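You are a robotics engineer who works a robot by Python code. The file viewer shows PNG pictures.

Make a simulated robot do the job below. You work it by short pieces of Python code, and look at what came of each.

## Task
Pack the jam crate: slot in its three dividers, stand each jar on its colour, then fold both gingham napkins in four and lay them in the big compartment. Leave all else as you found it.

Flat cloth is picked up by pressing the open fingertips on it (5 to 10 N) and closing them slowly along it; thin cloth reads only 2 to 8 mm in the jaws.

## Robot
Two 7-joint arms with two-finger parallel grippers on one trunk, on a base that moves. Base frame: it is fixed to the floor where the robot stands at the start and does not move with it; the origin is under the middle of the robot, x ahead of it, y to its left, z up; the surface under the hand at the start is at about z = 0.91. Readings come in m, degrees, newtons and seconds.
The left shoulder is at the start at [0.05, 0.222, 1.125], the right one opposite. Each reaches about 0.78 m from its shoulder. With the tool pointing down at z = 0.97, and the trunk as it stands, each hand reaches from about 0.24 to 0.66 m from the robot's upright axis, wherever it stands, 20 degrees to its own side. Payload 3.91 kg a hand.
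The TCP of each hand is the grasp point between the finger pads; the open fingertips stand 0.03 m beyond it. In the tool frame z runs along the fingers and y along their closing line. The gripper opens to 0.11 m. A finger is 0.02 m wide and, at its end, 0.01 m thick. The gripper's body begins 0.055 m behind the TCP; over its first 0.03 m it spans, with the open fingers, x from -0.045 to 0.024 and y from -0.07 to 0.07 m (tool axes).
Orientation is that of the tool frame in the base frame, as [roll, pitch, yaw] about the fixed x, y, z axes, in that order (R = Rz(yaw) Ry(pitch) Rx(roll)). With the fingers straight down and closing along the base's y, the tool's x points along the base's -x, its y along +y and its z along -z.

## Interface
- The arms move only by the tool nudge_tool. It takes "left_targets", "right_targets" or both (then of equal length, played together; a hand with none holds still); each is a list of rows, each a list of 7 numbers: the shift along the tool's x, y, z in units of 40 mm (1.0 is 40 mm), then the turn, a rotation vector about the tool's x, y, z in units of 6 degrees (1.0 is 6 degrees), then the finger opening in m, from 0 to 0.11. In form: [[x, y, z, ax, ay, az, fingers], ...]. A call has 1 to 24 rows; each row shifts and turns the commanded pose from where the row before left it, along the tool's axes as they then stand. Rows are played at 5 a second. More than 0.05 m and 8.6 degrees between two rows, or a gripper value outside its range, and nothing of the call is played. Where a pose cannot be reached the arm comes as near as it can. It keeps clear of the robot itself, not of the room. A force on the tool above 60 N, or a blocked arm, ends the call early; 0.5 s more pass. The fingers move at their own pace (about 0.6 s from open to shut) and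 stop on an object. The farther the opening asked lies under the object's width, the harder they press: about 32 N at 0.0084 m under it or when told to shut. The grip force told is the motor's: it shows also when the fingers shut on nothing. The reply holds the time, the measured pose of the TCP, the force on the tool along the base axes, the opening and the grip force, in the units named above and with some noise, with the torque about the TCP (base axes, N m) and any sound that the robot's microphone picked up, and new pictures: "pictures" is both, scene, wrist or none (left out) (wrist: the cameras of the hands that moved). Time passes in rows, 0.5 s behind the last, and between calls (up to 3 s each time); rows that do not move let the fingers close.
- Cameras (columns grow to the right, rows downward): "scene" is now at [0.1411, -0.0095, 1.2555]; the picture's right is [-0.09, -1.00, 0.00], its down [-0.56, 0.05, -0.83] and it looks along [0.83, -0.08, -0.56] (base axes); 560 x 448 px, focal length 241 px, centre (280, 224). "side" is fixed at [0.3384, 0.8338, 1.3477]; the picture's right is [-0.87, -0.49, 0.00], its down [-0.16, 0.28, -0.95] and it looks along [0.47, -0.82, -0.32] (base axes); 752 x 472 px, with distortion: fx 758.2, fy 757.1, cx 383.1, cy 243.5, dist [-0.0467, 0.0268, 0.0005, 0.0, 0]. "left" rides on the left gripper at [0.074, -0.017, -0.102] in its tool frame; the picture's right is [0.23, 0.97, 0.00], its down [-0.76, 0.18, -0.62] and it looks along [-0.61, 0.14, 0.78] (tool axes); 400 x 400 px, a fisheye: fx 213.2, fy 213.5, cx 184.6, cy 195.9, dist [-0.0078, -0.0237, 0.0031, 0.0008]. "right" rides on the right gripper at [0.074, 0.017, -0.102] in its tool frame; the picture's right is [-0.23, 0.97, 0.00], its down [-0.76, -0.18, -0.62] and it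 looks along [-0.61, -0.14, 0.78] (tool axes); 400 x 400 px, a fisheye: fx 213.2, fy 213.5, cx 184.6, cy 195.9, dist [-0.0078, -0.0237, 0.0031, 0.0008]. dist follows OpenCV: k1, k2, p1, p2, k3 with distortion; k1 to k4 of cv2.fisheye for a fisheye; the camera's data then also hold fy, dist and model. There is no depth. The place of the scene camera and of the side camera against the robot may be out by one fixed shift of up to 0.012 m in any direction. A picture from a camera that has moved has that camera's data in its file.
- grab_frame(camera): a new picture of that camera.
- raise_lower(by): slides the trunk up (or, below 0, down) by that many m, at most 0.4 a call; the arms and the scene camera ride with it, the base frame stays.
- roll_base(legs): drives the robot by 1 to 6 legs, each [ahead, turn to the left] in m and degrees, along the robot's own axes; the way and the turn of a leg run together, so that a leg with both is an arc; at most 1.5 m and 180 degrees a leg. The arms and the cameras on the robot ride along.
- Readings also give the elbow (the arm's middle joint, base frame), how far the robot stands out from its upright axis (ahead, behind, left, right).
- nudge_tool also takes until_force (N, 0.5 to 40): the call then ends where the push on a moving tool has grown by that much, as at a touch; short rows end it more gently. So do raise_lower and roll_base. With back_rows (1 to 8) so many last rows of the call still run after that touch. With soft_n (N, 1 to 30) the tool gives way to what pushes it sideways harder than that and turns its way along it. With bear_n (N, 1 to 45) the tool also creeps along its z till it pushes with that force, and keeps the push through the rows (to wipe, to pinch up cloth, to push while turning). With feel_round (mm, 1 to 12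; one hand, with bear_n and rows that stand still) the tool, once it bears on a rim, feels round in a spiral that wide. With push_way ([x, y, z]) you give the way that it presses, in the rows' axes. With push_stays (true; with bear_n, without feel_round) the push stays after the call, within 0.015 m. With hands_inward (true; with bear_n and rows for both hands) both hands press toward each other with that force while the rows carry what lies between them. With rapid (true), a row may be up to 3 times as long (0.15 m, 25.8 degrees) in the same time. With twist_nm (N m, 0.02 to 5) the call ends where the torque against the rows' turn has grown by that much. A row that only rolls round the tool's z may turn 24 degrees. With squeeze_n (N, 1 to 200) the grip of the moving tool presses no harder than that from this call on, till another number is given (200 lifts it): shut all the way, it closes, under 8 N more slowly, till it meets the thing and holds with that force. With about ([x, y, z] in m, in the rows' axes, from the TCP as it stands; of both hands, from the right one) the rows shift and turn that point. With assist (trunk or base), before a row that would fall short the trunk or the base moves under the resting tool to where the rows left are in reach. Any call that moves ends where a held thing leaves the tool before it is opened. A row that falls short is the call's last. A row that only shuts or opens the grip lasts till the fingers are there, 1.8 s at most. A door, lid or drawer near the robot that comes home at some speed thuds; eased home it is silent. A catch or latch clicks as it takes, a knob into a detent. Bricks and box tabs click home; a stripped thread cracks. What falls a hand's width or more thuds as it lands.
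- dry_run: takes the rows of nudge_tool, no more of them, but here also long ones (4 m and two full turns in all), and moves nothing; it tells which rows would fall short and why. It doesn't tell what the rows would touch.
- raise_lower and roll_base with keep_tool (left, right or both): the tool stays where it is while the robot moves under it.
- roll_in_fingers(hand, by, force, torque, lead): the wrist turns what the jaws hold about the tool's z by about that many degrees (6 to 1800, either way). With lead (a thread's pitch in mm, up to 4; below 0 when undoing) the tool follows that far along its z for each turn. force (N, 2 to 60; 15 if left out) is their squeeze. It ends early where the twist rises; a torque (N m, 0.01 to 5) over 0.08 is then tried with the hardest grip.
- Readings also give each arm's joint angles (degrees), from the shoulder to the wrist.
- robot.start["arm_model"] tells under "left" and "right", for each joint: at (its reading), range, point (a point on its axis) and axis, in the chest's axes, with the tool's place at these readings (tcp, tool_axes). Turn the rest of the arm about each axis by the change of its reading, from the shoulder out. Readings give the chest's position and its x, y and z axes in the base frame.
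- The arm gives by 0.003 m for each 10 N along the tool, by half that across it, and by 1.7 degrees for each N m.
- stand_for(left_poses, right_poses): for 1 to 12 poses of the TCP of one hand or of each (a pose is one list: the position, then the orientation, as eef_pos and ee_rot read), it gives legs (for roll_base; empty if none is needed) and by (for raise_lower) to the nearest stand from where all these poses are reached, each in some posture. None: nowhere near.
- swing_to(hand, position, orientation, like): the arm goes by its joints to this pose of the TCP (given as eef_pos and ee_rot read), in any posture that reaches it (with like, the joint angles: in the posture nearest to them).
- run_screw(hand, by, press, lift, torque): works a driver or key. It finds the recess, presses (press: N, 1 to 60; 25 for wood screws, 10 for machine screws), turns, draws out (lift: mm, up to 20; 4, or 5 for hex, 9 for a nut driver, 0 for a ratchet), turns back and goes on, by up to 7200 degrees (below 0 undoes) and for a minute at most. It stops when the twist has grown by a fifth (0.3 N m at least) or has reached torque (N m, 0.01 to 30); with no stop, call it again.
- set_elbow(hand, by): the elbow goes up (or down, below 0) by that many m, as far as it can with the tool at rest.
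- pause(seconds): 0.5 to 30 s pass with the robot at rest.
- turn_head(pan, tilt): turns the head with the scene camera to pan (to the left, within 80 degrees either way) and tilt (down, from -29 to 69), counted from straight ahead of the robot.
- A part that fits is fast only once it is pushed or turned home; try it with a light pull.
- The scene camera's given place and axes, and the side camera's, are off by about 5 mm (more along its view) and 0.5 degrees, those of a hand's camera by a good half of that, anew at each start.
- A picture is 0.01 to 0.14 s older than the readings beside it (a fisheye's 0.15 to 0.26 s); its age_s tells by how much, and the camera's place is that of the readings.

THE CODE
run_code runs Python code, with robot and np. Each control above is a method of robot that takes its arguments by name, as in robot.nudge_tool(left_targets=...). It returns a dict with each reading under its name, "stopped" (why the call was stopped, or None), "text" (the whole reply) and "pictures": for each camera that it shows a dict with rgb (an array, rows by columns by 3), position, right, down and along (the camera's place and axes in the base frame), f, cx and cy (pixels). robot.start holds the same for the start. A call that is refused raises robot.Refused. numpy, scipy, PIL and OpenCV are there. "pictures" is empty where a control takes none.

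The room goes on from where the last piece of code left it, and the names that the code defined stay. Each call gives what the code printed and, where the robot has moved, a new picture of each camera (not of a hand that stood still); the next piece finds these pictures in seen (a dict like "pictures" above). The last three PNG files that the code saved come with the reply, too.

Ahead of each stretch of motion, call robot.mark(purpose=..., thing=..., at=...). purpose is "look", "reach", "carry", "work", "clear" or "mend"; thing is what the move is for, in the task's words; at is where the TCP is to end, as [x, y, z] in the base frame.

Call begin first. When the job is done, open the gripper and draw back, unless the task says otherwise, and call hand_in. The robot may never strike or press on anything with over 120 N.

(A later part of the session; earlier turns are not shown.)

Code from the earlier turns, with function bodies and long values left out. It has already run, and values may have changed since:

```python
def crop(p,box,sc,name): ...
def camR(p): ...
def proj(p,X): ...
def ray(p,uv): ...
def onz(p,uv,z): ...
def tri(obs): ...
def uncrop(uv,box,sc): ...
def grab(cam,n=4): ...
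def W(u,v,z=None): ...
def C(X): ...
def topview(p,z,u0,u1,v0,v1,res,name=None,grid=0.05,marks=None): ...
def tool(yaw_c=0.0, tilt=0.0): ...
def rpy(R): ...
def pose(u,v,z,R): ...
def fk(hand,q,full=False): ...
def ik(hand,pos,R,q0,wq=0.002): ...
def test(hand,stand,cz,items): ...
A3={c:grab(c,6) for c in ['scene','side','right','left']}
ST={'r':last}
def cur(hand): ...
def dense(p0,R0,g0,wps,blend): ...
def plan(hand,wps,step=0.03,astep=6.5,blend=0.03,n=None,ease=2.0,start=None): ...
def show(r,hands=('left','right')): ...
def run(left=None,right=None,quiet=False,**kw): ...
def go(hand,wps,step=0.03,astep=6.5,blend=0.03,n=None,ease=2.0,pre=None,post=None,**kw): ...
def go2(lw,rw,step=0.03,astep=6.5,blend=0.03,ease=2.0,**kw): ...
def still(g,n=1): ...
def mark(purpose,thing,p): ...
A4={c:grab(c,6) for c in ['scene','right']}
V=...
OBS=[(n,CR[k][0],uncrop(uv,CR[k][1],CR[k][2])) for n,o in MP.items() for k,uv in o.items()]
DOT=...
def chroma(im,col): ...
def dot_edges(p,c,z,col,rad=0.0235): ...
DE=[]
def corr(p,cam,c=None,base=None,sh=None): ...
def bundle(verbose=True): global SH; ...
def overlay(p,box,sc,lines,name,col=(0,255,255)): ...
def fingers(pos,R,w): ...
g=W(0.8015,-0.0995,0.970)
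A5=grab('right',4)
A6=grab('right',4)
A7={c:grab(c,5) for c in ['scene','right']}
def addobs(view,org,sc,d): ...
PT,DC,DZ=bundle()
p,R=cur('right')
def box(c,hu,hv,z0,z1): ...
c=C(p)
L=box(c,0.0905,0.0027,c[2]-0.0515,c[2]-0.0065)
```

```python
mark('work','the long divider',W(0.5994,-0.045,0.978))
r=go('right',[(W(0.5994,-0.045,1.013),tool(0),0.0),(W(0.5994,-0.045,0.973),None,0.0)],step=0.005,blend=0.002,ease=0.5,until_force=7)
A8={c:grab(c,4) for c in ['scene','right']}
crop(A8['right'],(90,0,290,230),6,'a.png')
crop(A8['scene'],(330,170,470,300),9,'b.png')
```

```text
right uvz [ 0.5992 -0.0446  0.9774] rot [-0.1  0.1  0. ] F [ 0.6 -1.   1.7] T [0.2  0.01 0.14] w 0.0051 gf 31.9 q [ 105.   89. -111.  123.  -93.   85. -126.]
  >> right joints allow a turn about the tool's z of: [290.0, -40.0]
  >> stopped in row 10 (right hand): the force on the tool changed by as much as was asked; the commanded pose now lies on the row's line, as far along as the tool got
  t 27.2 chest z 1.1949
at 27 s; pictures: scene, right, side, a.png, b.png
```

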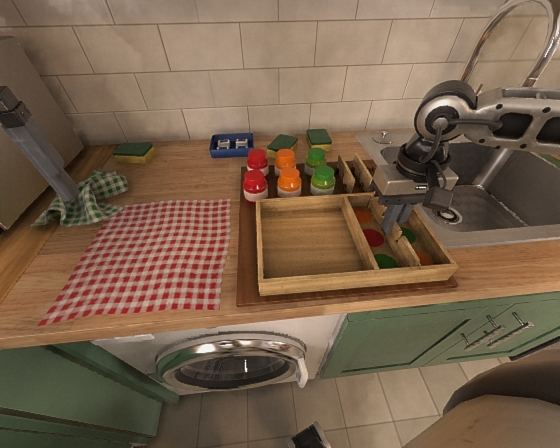

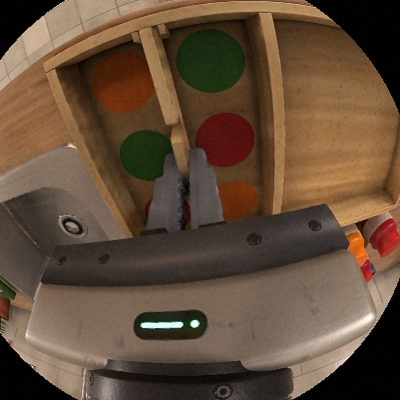

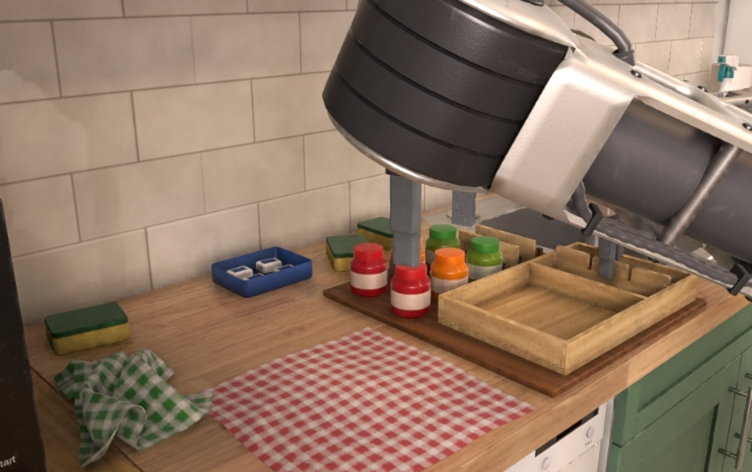

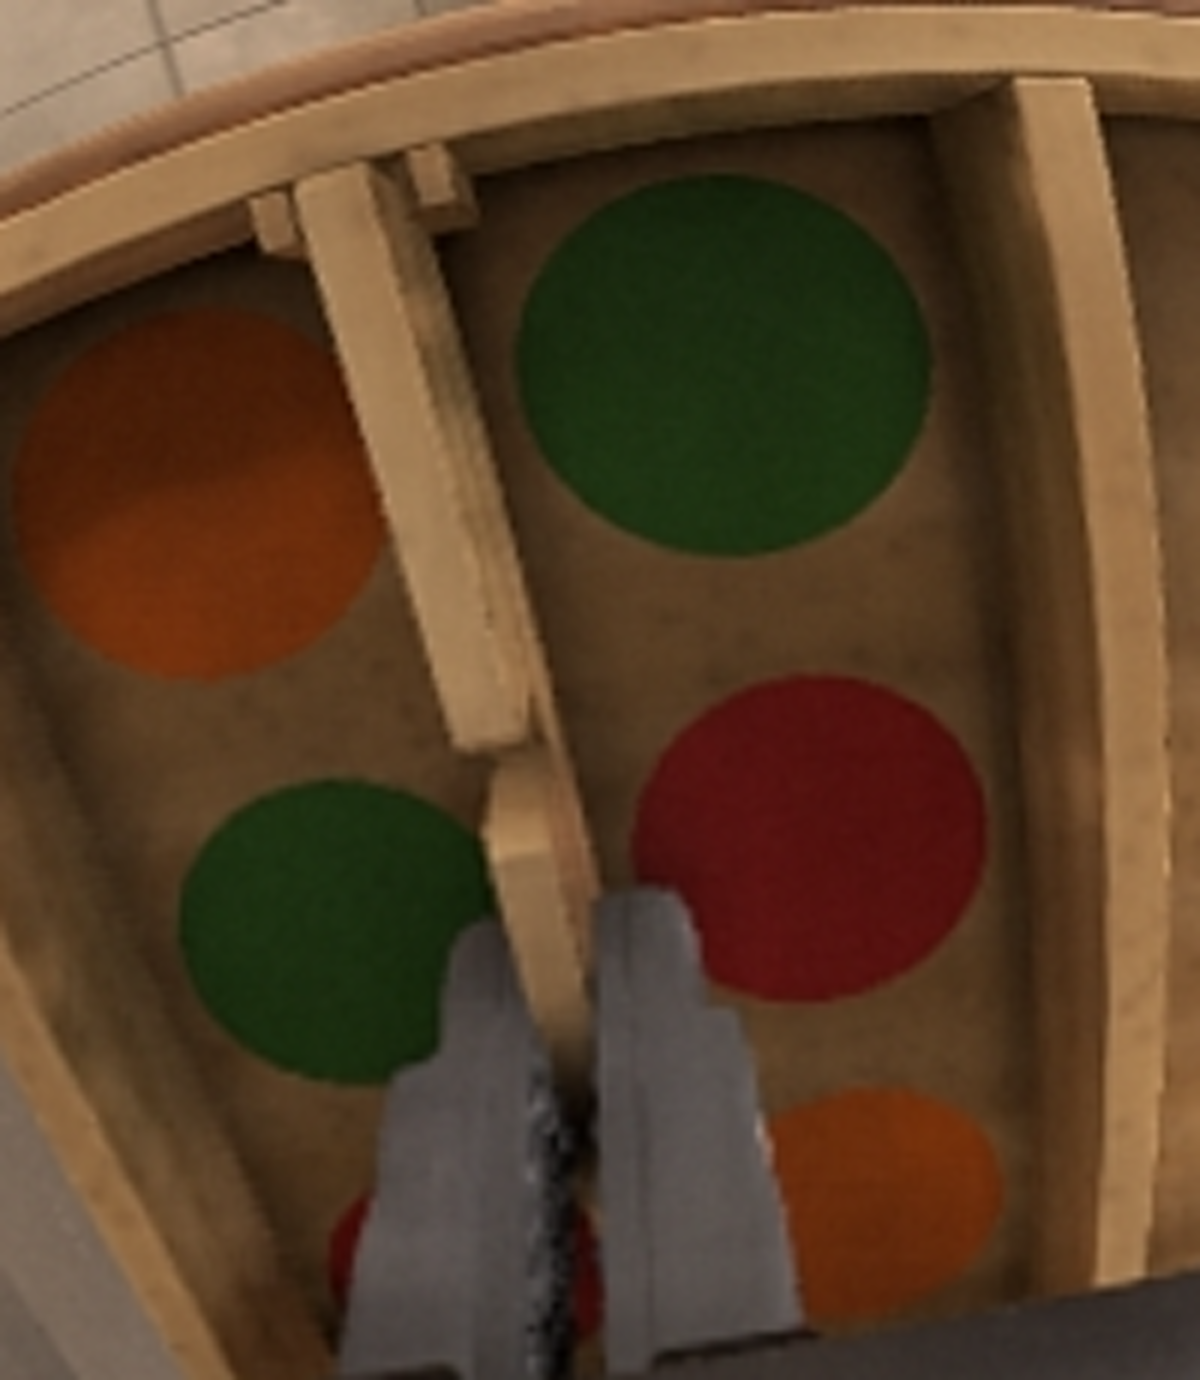

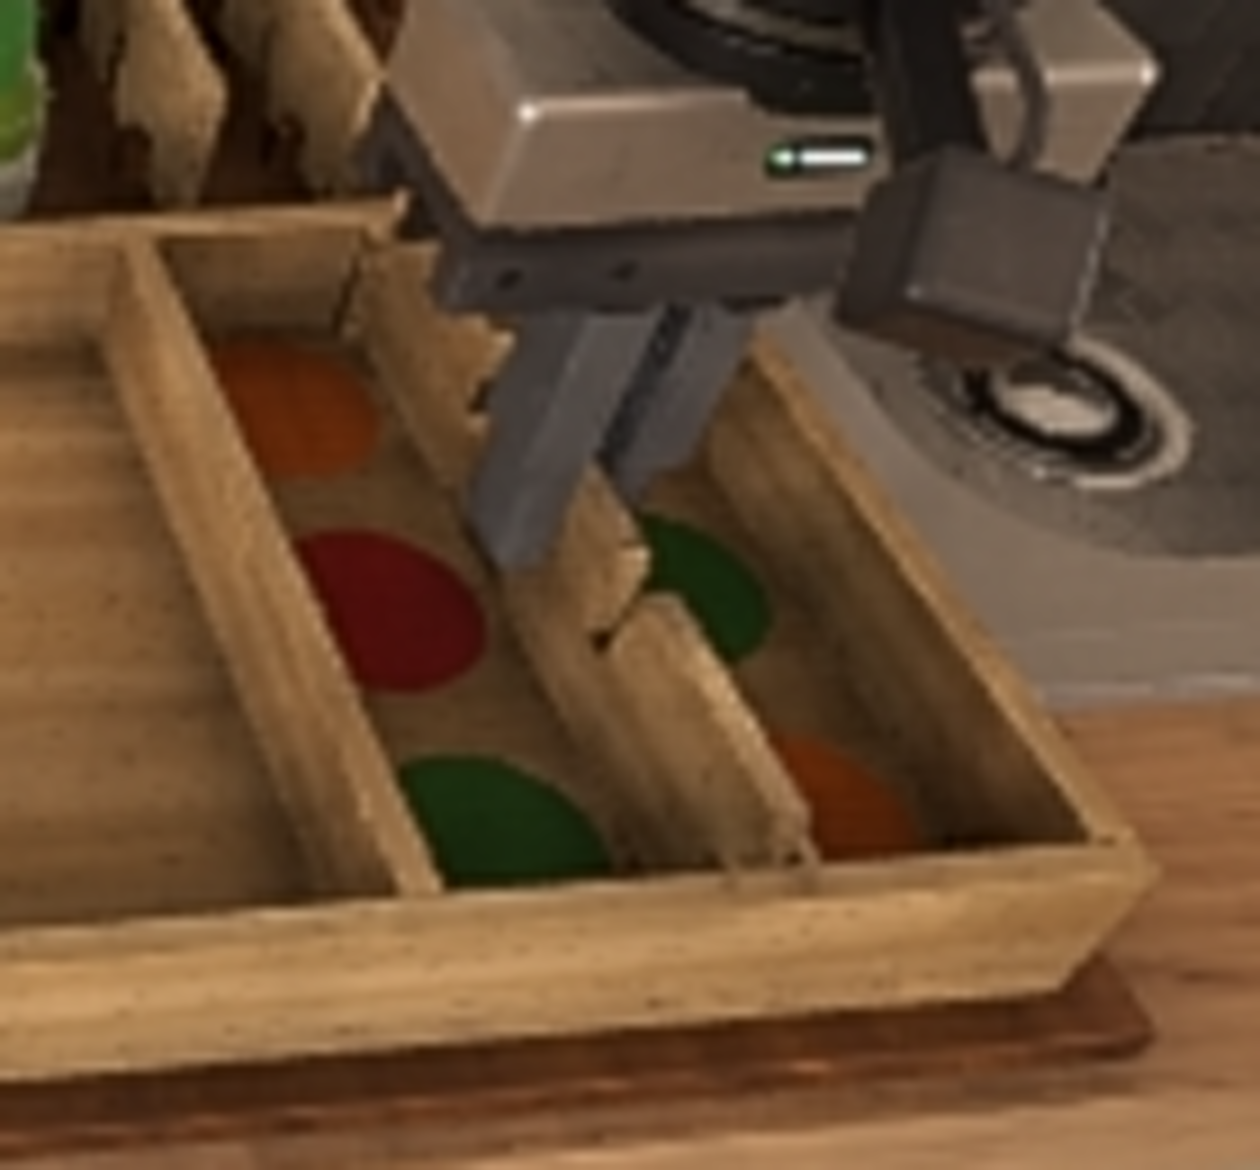

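```python
print('peg',[C(x) if i==0 else x for i,x in enumerate(tri([(corr(A4['right'],'right'),uncrop((872,575),(120,0),7)),(corr(A5,'right'),uncrop((1095,570),(100,0),6)),(corr(A3['right'],'right'),uncrop((380,722),(30,0),6))][:2]))])
mark('clear','the long divider',W(0.5994,-0.045,1.025))
r=run(right=still(0.026,1),quiet=True)
r=go('right',[(W(0.5994,-0.045,1.032),None,0.026),(W(0.66,-0.048,1.032),None,0.026)],step=0.028,blend=0.015,ease=1.0,quiet=True)
B1={c:grab(c,4) for c in ['scene','right']}
g=W(0.821,-0.0564,0.9745)
mark('reach','the first short divider',g)
r=go('right',[(W(0.821,-0.0564,1.028),tool(0),0.026),(g,None,0.026)],step=0.028,blend=0.02,ease=1.5)
B2=grab('right',3)
r=run(right=still(0.0,1))
B3=grab('right',3)
crop(B1['right'],(90,0,290,230),6,'a.png'); crop(B2,(100,0,300,230),5,'b.png'); crop(B3,(100,0,300,230),5,'c.png')
```

```text
peg [array([ 0.7684, -0.0198,  0.9251]), [array([-0.1,  0.4]), array([ 0.2, -0.6])]]
right uvz [ 0.821  -0.0568  0.9747] rot [-0.  -0.1 -0.4] F [ 0.2  0.1 -0.6] T [-0.08  0.03 -0.04] w 0.0262 gf 0.1 q [  95.   53. -106.   56.  -81.   81. -158.]
  >> right joints allow a turn about the tool's z of: [330.0, -10.0]
  t 31.3 chest z 1.1936
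right uvz [ 0.8209 -0.0571  0.9747] rot [ 0.3 -0.3 -0.4] F [ 0.3  0.2 -0.1] T [-0.2  -0.01 -0.03] w 0.0049 gf 32.3 q [  95.   54. -106.   56.  -80.   81. -158.]
  >> right joints allow a turn about the tool's z of: [330.0, -10.0]
  t 31.9 chest z 1.1936
at 32 s; pictures: scene, right, side, a.png, b.png, c.png
```

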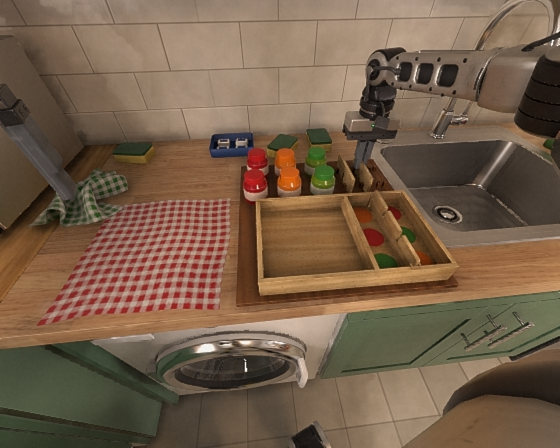

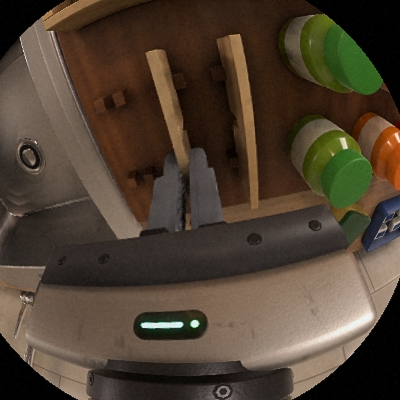

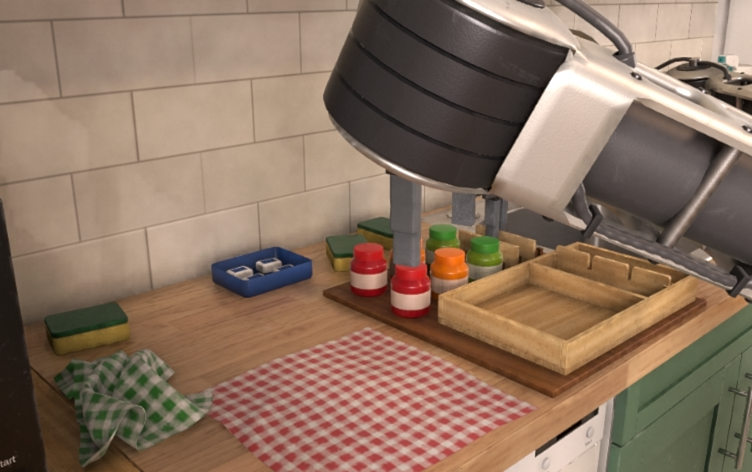

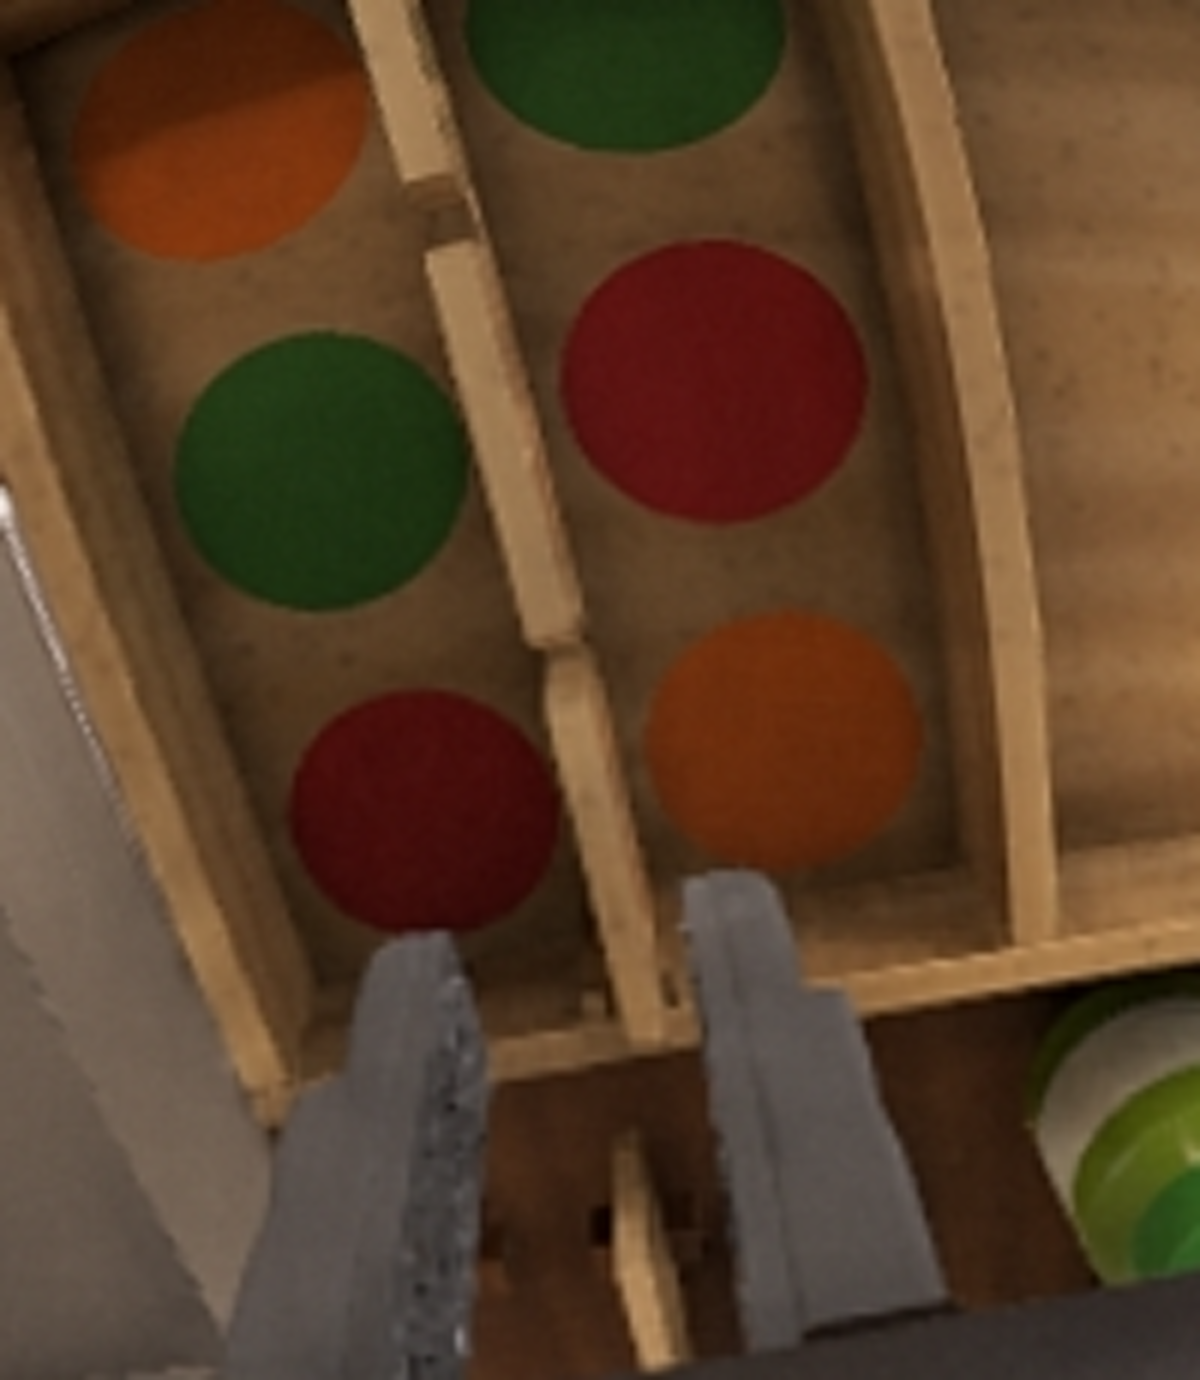

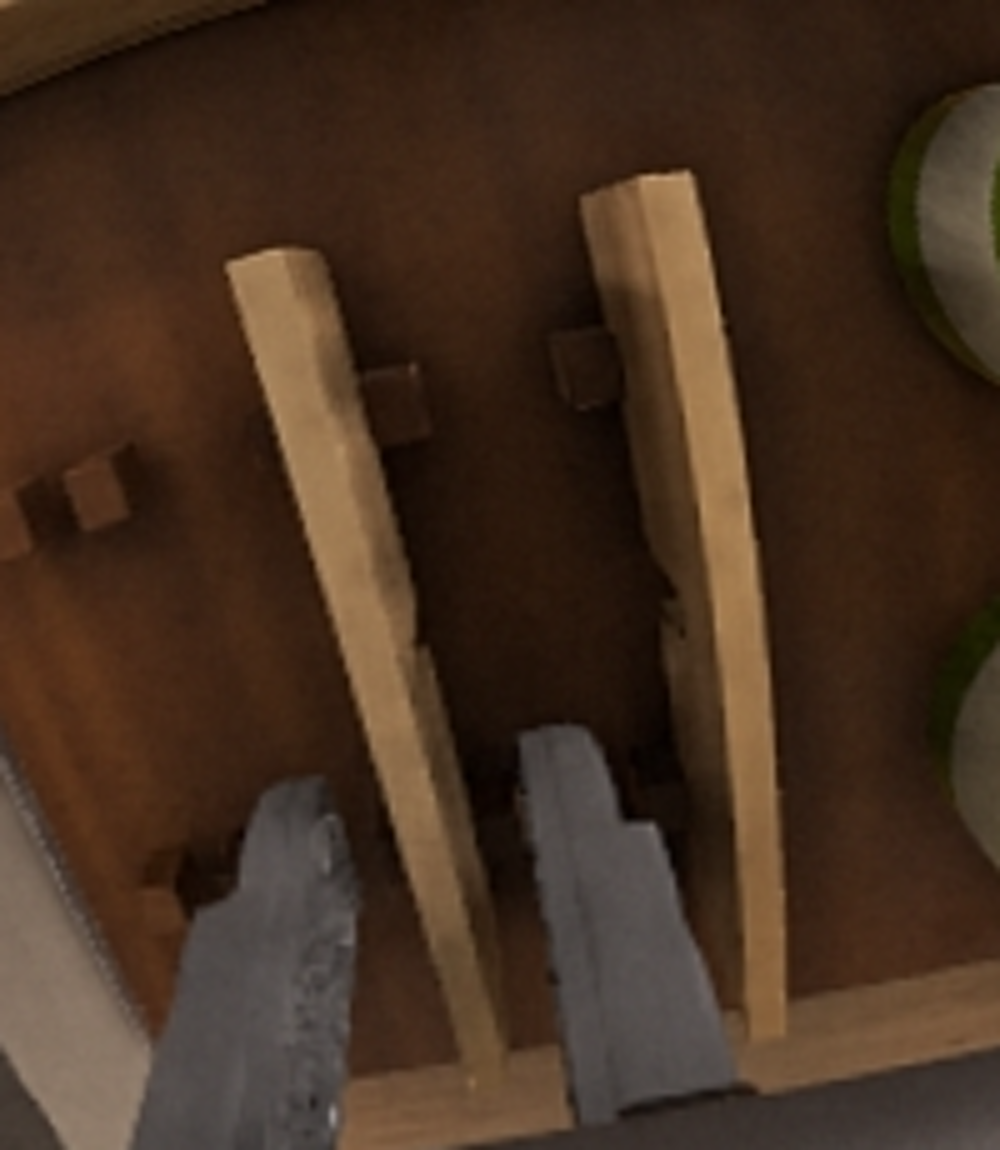

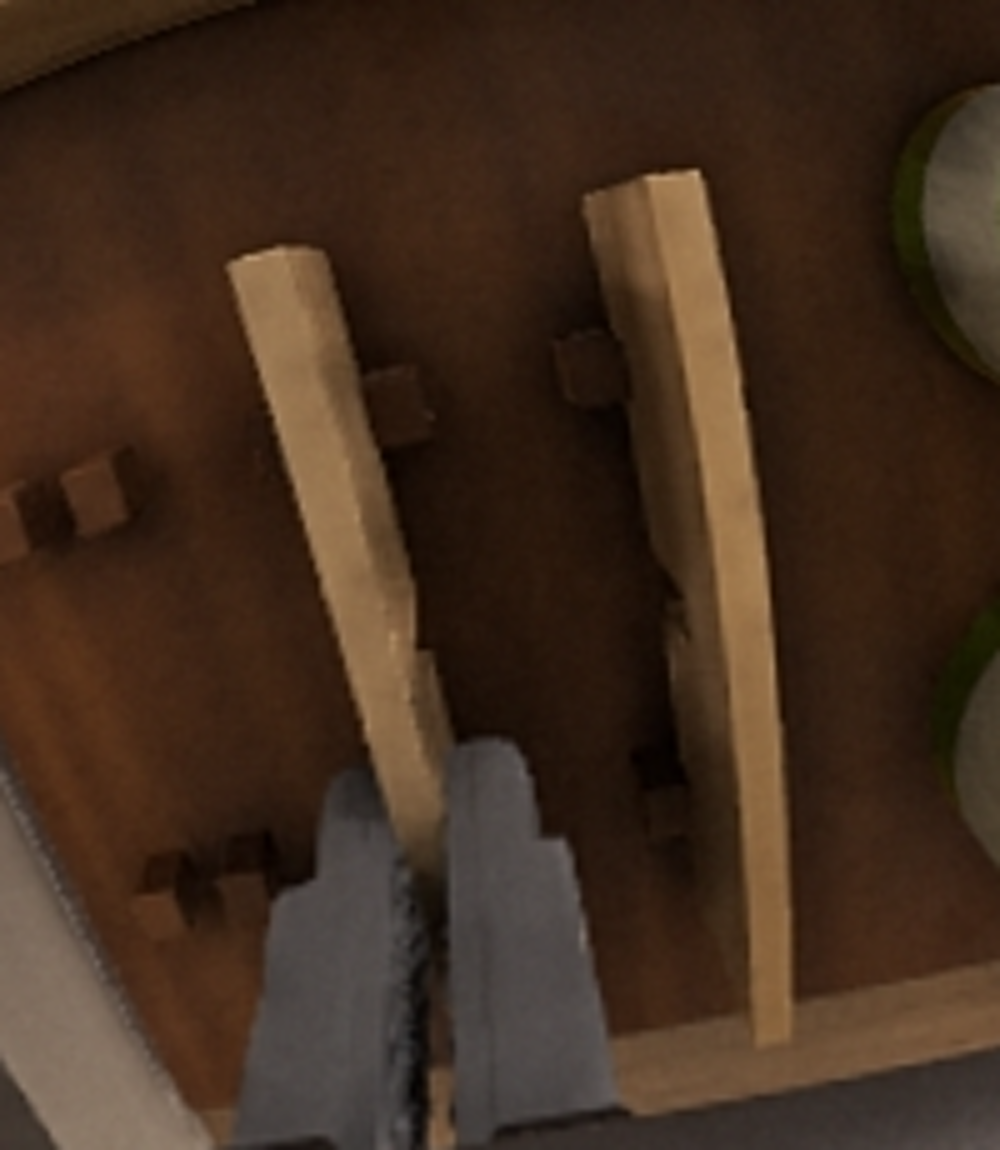

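```python
pc=corr(B1['right'],'right')
sl=C(onz(pc,uncrop([(427,180),(449,248),(552,640),(578,696),(648,1040)],(90,0),6),0.971)); print(sl)
pg,Rg=cur('right')
e=onz(corr(B3,'right'),uncrop([(258,257)],(100,0),5),0.9625)[0]; print('near end',C(e),'in tool',Rg.T@(e-pg))
e2=C(onz(corr(B2,'right'),uncrop([(258,257),(483,1093),(667,174),(767,1037)],(100,0),5),0.9625)); print(e2)
US=[(sl[0,0]+sl[1,0])/2,(sl[2,0]+sl[3,0])/2]; VL=sl[:,1].mean(); print(US,VL)
off=C(pg)[0]-(e2[0,0]+0.060); print('offset',off)
```

```text
[[ 0.5657 -0.0452  0.971 ]
 [ 0.5755 -0.0448  0.971 ]
 [ 0.6294 -0.0447  0.971 ]
 [ 0.6378 -0.0431  0.971 ]
 [ 0.6927 -0.0445  0.971 ]]
near end [ 0.7436 -0.0565  0.9625] in tool [ 0.0773 -0.      0.0119]
[[ 0.7436 -0.0563  0.9625]
 [ 0.8618 -0.0577  0.9625]
 [ 0.7431 -0.0138  0.9625]
 [ 0.8609 -0.0139  0.9625]]
[np.float64(0.570609561796309), np.float64(0.6335836863765163)] -0.04447160925746343
offset 0.017269794883344236
at 32 s; pictures: none, as the robot has not moved
```

```python
mark('carry','the first short divider',W(0.6328,-0.0622,0.983))
r=go('right',[(W(0.8209,-0.0571,1.052),tool(-2),0.0),(W(0.6328,-0.0622,1.052),tool(-90),0.0),(W(0.6328,-0.0622,1.034),tool(-90),0.0)],step=0.028,astep=7.5,blend=[0.02,0.008])
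B4={c:grab(c,5) for c in ['scene','right']}; B4p=ST['r']
crop(B4['right'],(90,0,290,230),6,'a.png')
crop(B4['scene'],(330,150,470,290),9,'b.png')
crop(grab('side',3),(530,190,720,320),7,'c.png')
```

```text
right uvz [ 0.6327 -0.0618  1.0337] rot [  0.1  -0.3 -89.8] F [ 1.  -0.3 -1.2] T [0.   0.02 0.06] w 0.0049 gf 31.9 q [ 109.   86. -104.  114.  -87.   94.  -43.]
  >> right joints allow a turn about the tool's z of: [210.0, -130.0]
  t 35.7 chest z 1.1952
at 36 s; pictures: scene, right, side, a.png, b.png, c.png
```

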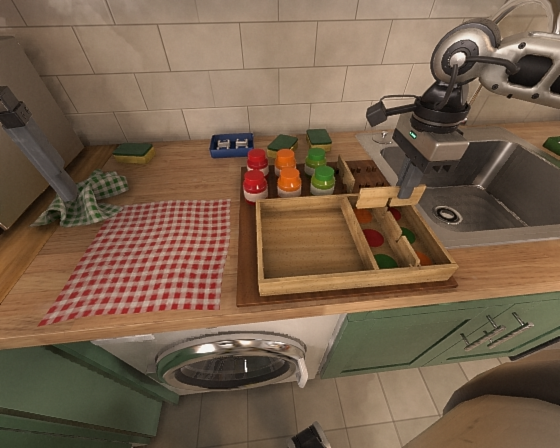

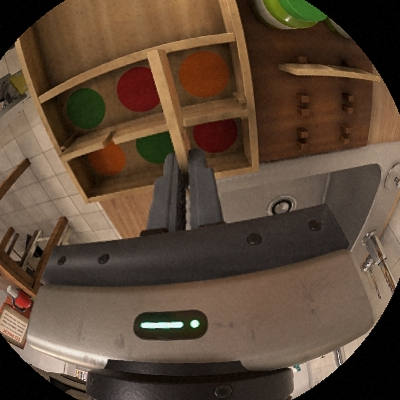

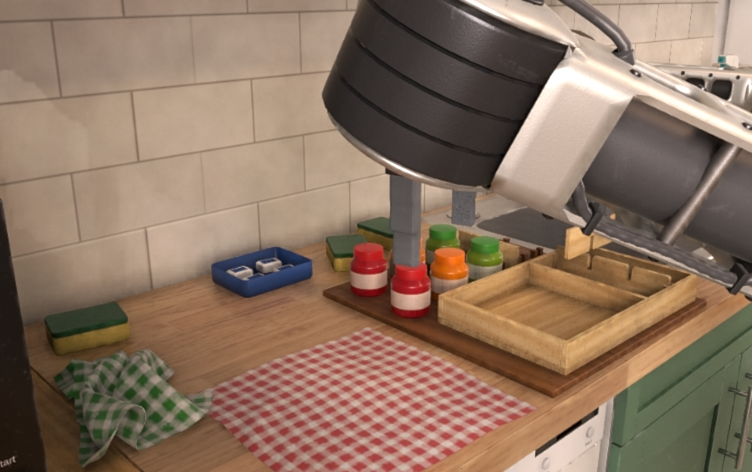

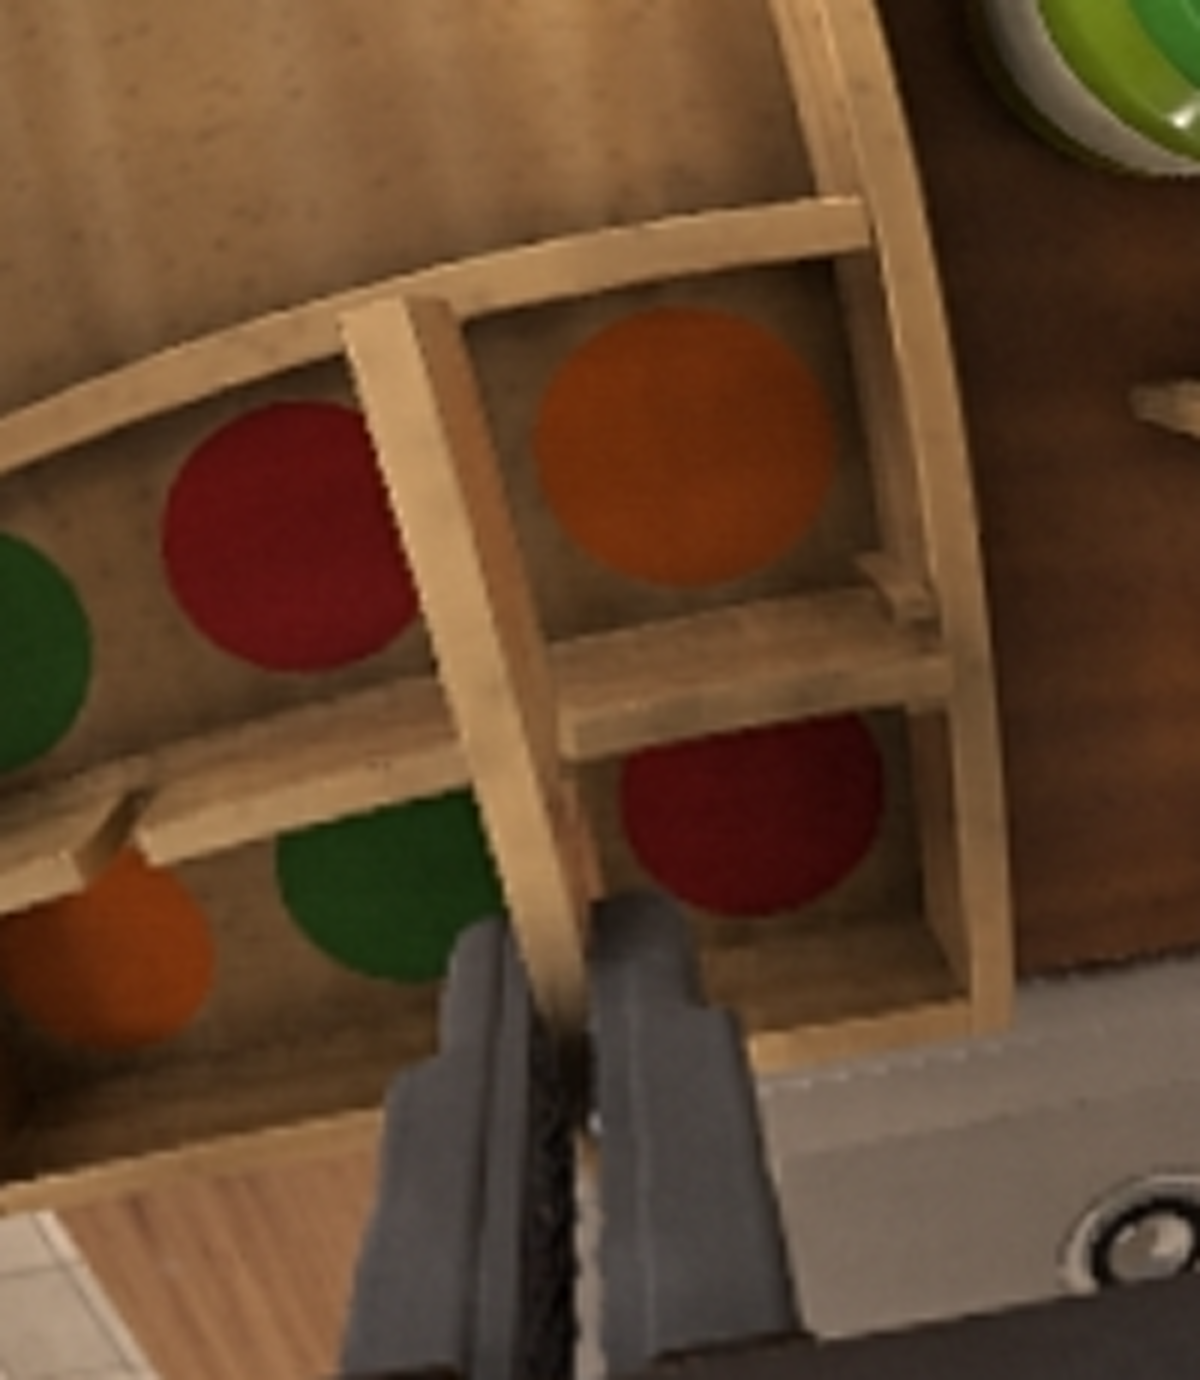

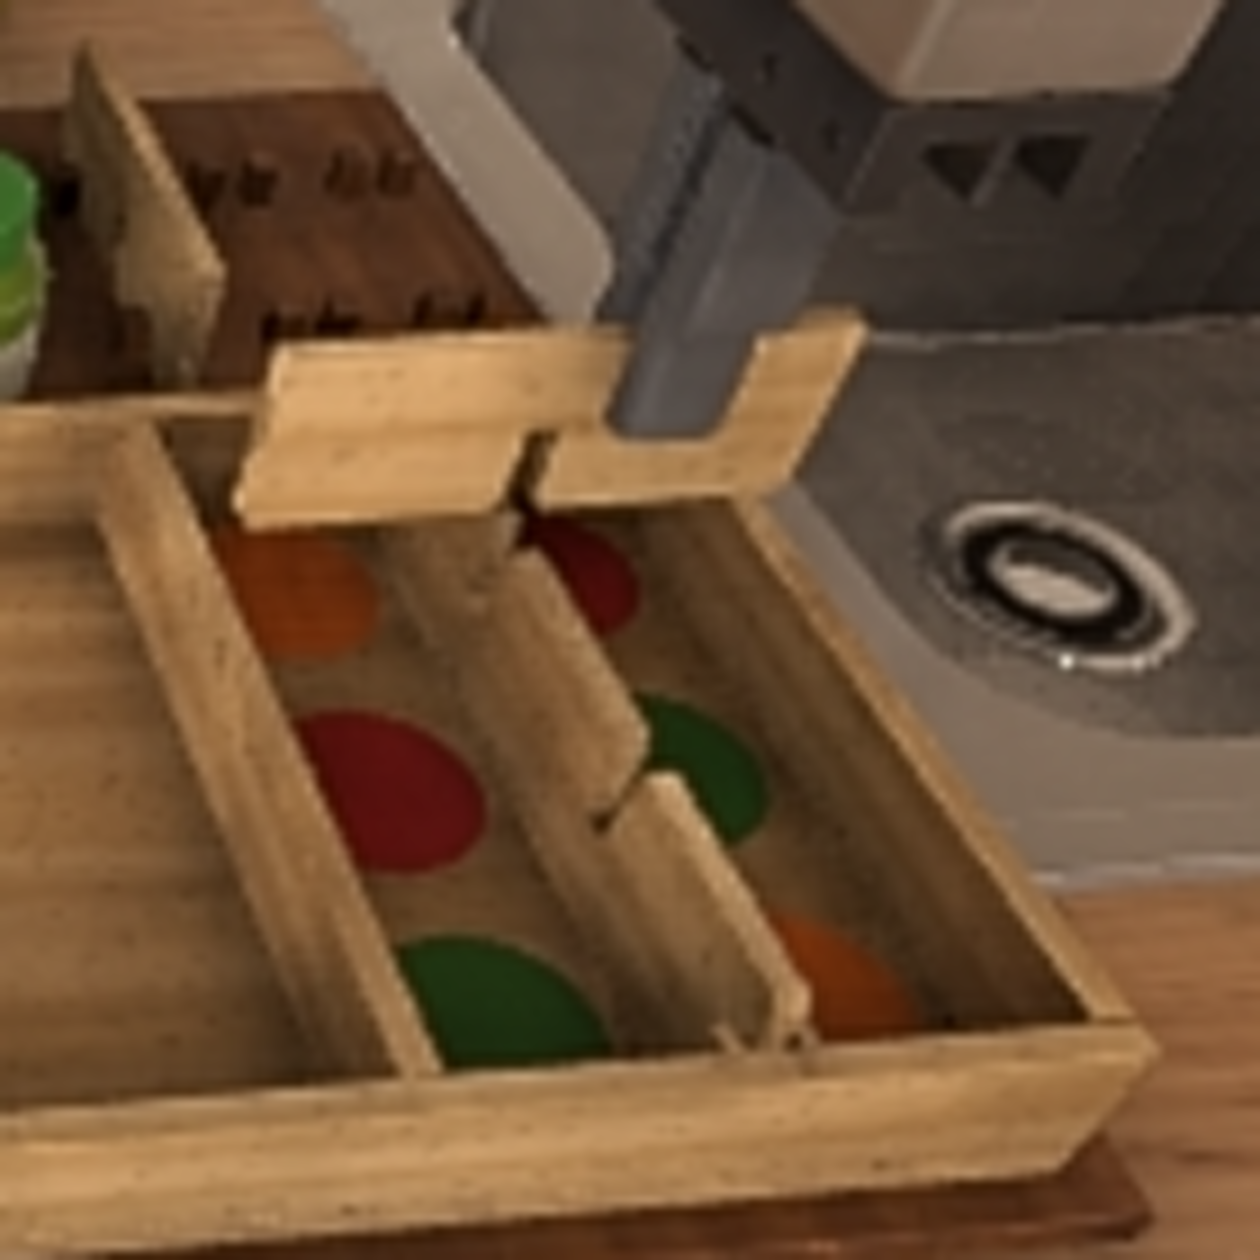

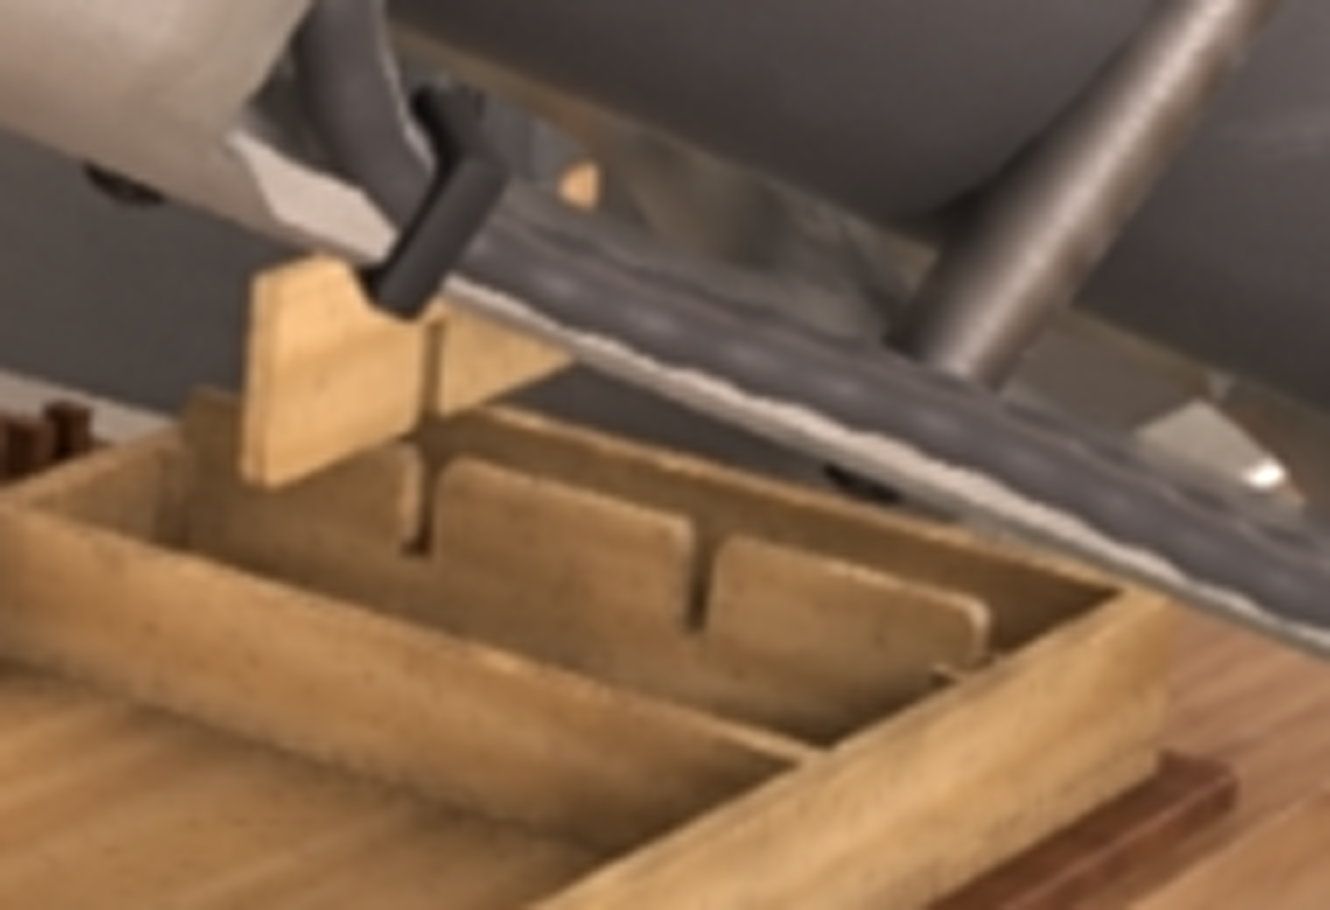

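```python
def adddots(name,p):
    V[name]=(p,'right',1)
    for dn,(u,v,col) in DOT.items():
        e=dot_edges(corr(p,'right'),DC[dn],DZ,col)
        if len(e)>=10: DE.append((dn,name,e))
adddots('RB1',B1['right']); adddots('RB4',B4['right']); adddots('R8',A8['right'])
V['SB4']=(B4['scene'],'scene',1)
addobs('RB1',(90,0),6,dict(midB=(1033,943),s1a=(427,180),s1b=(449,248),s2a=(552,640),s2b=(578,696),LF=(648,1040)))
addobs('RB4',(90,0),6,dict(midB=(868,222),s1a=(72,872),s1b=(148,845),s2b=(577,733),LF=(947,676),BRin=(970,1000),Kn=(372,308)))
addobs('SB4',(330,150),9,dict(Kn=(277,343)))
PT,DC,DZ=bundle()
pc=corr(B4['right'],'right'); p,R=cur('right'); c=C(p)
print('held end',C(onz(pc,uncrop([(372,308)],(90,0),6),c[2]-0.0122)))
print('slot',C(onz(pc,uncrop([(72,872),(148,845),(577,733),(947,676)],(90,0),6),0.971)))
print('mid wall inner',C(onz(pc,uncrop([(460,318),(868,246)],(90,0),6),0.9575)))
```

```text
right [-1.7 -1.9  0.7] [-0.32  0.38 -0.12]
scene [-2.4  1.5  8.7] [ 0.5  -0.09  0.24]
side [-0.9  3.6 -3.7] [ 0.24 -0.25  0.12]
shift [-0.0053 -0.0083 -0.0118] base [ 0.0005 -0.0012 -0.0005] dots z,r 0.9225288332497654 0.024161701374965438
{'nR': [0.5336, -0.0765], 'mR': [0.5984, -0.0767], 'fR': [0.663, -0.0765], 'nL': [0.5333, -0.012], 'mL': [0.5983, -0.0119], 'fL': [0.6628, -0.0115]}
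BL [0.6978 0.2127 0.9547]
BR [ 0.6981 -0.113   0.9552]
BRin [ 0.6895 -0.1046  0.9565]
FL [0.4954 0.2134 0.9557]
FR [ 0.4978 -0.1136  0.9536]
FRin [ 0.5052 -0.1058  0.9527]
G1 [0.7493 0.0567 0.9833]
G2 [0.8341 0.0573 0.9837]
Hn [ 0.5078 -0.0448  1.0086]
Hs1 [ 0.5617 -0.0453  1.0066]
Kn [0.6326 0.0182 1.0214]
LF [ 0.6879 -0.0433  0.9708]
Lf [ 0.8897 -0.0971  0.9602]
Ln [ 0.7089 -0.0987  0.9601]
Ls1 [ 0.7644 -0.1001  0.9522]
Mf [ 0.8611 -0.0557  0.9593]
Mn [ 0.7395 -0.0558  0.9601]
O1 [0.7491 0.1339 0.9833]
O2 [0.8336 0.1346 0.9839]
R1 [0.7495 0.2115 0.9829]
R2 [0.8435 0.2043 0.9838]
Sf [ 0.8599 -0.0118  0.9604]
Sn [ 0.7398 -0.0122  0.9609]
midB [0.6897 0.0209 0.9568]
midF [0.5047 0.0217 0.954 ]
ribBL [ 0.6866 -0.0378  0.9551]
ribBR [ 0.6867 -0.0506  0.9558]
ribFL [ 0.5077 -0.0368  0.9545]
ribFR [ 0.5077 -0.0516  0.9543]
s1a [ 0.5625 -0.0444  0.9701]
s1b [ 0.5722 -0.0446  0.9656]
s2a [  95.9336  -26.0903 -378.5737]
s2b [ 0.6364 -0.0433  0.9651]
rms 0.4582324977561035 [('BL', 'S3', array([0.1, 1.2])), ('FL', 'D', array([1.5, 0.3])), ('Mn', 'R3', array([-0.8, -1.1])), ('ribBL', 'R4', array([-1.2,  0.2])), ('Mn', 'R5', array([1.4, 0.3])), ('midB', 'RB1', array([ 0.6, -2.1])), ('s1a', 'RB4', array([1.8, 0.4])), ('BRin', 'RB4', array([-1.2,  0.1])), ('Kn', 'SB4', array([2. , 0.1]))]
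held end [[0.6326 0.0181 1.0215]]
slot [[ 0.5615 -0.0432  0.971 ]
 [ 0.5745 -0.0426  0.971 ]
 [ 0.6372 -0.0418  0.971 ]
 [ 0.6875 -0.0428  0.971 ]]
mid wall inner [[0.6347 0.016  0.9575]
 [0.689  0.0167 0.9575]]
at 36 s; pictures: none, as the robot has not moved
```

```python
OBS=[o for o in OBS if o[0]!='s2a']
mark('work','the first short divider',W(0.6317,-0.0636,0.983))
r=go('right',[(W(0.6317,-0.0636,1.031),tool(-90),0.0),(W(0.6317,-0.0636,0.978),None,0.0)],step=0.005,blend=0.001,ease=0.5,until_force=8)
B5={c:grab(c,4) for c in ['scene','right','side']}
crop(B5['right'],(90,0,290,230),5,'a.png')
crop(B5['scene'],(330,150,470,290),7,'b.png')
crop(B5['side'],(530,190,720,320),6,'c.png')
```

```text
right uvz [ 0.6316 -0.0654  1.0079] rot [ -0.1   0.3 -90. ] F [-0.7 -3.1  0.1] T [-0.05 -0.08  0.02] w 0.0049 gf 31.9 q [ 106.   87. -106.  114.  -89.   90.  -44.]
  >> right joints allow a turn about the tool's z of: [210.0, -130.0]
  >> stopped in row 8 (right hand): the force on the tool changed by as much as was asked; the commanded pose now lies on the row's line, as far along as the tool got
  t 37.8 chest z 1.1952
at 38 s; pictures: scene, right, side, a.png, b.png, c.png
```

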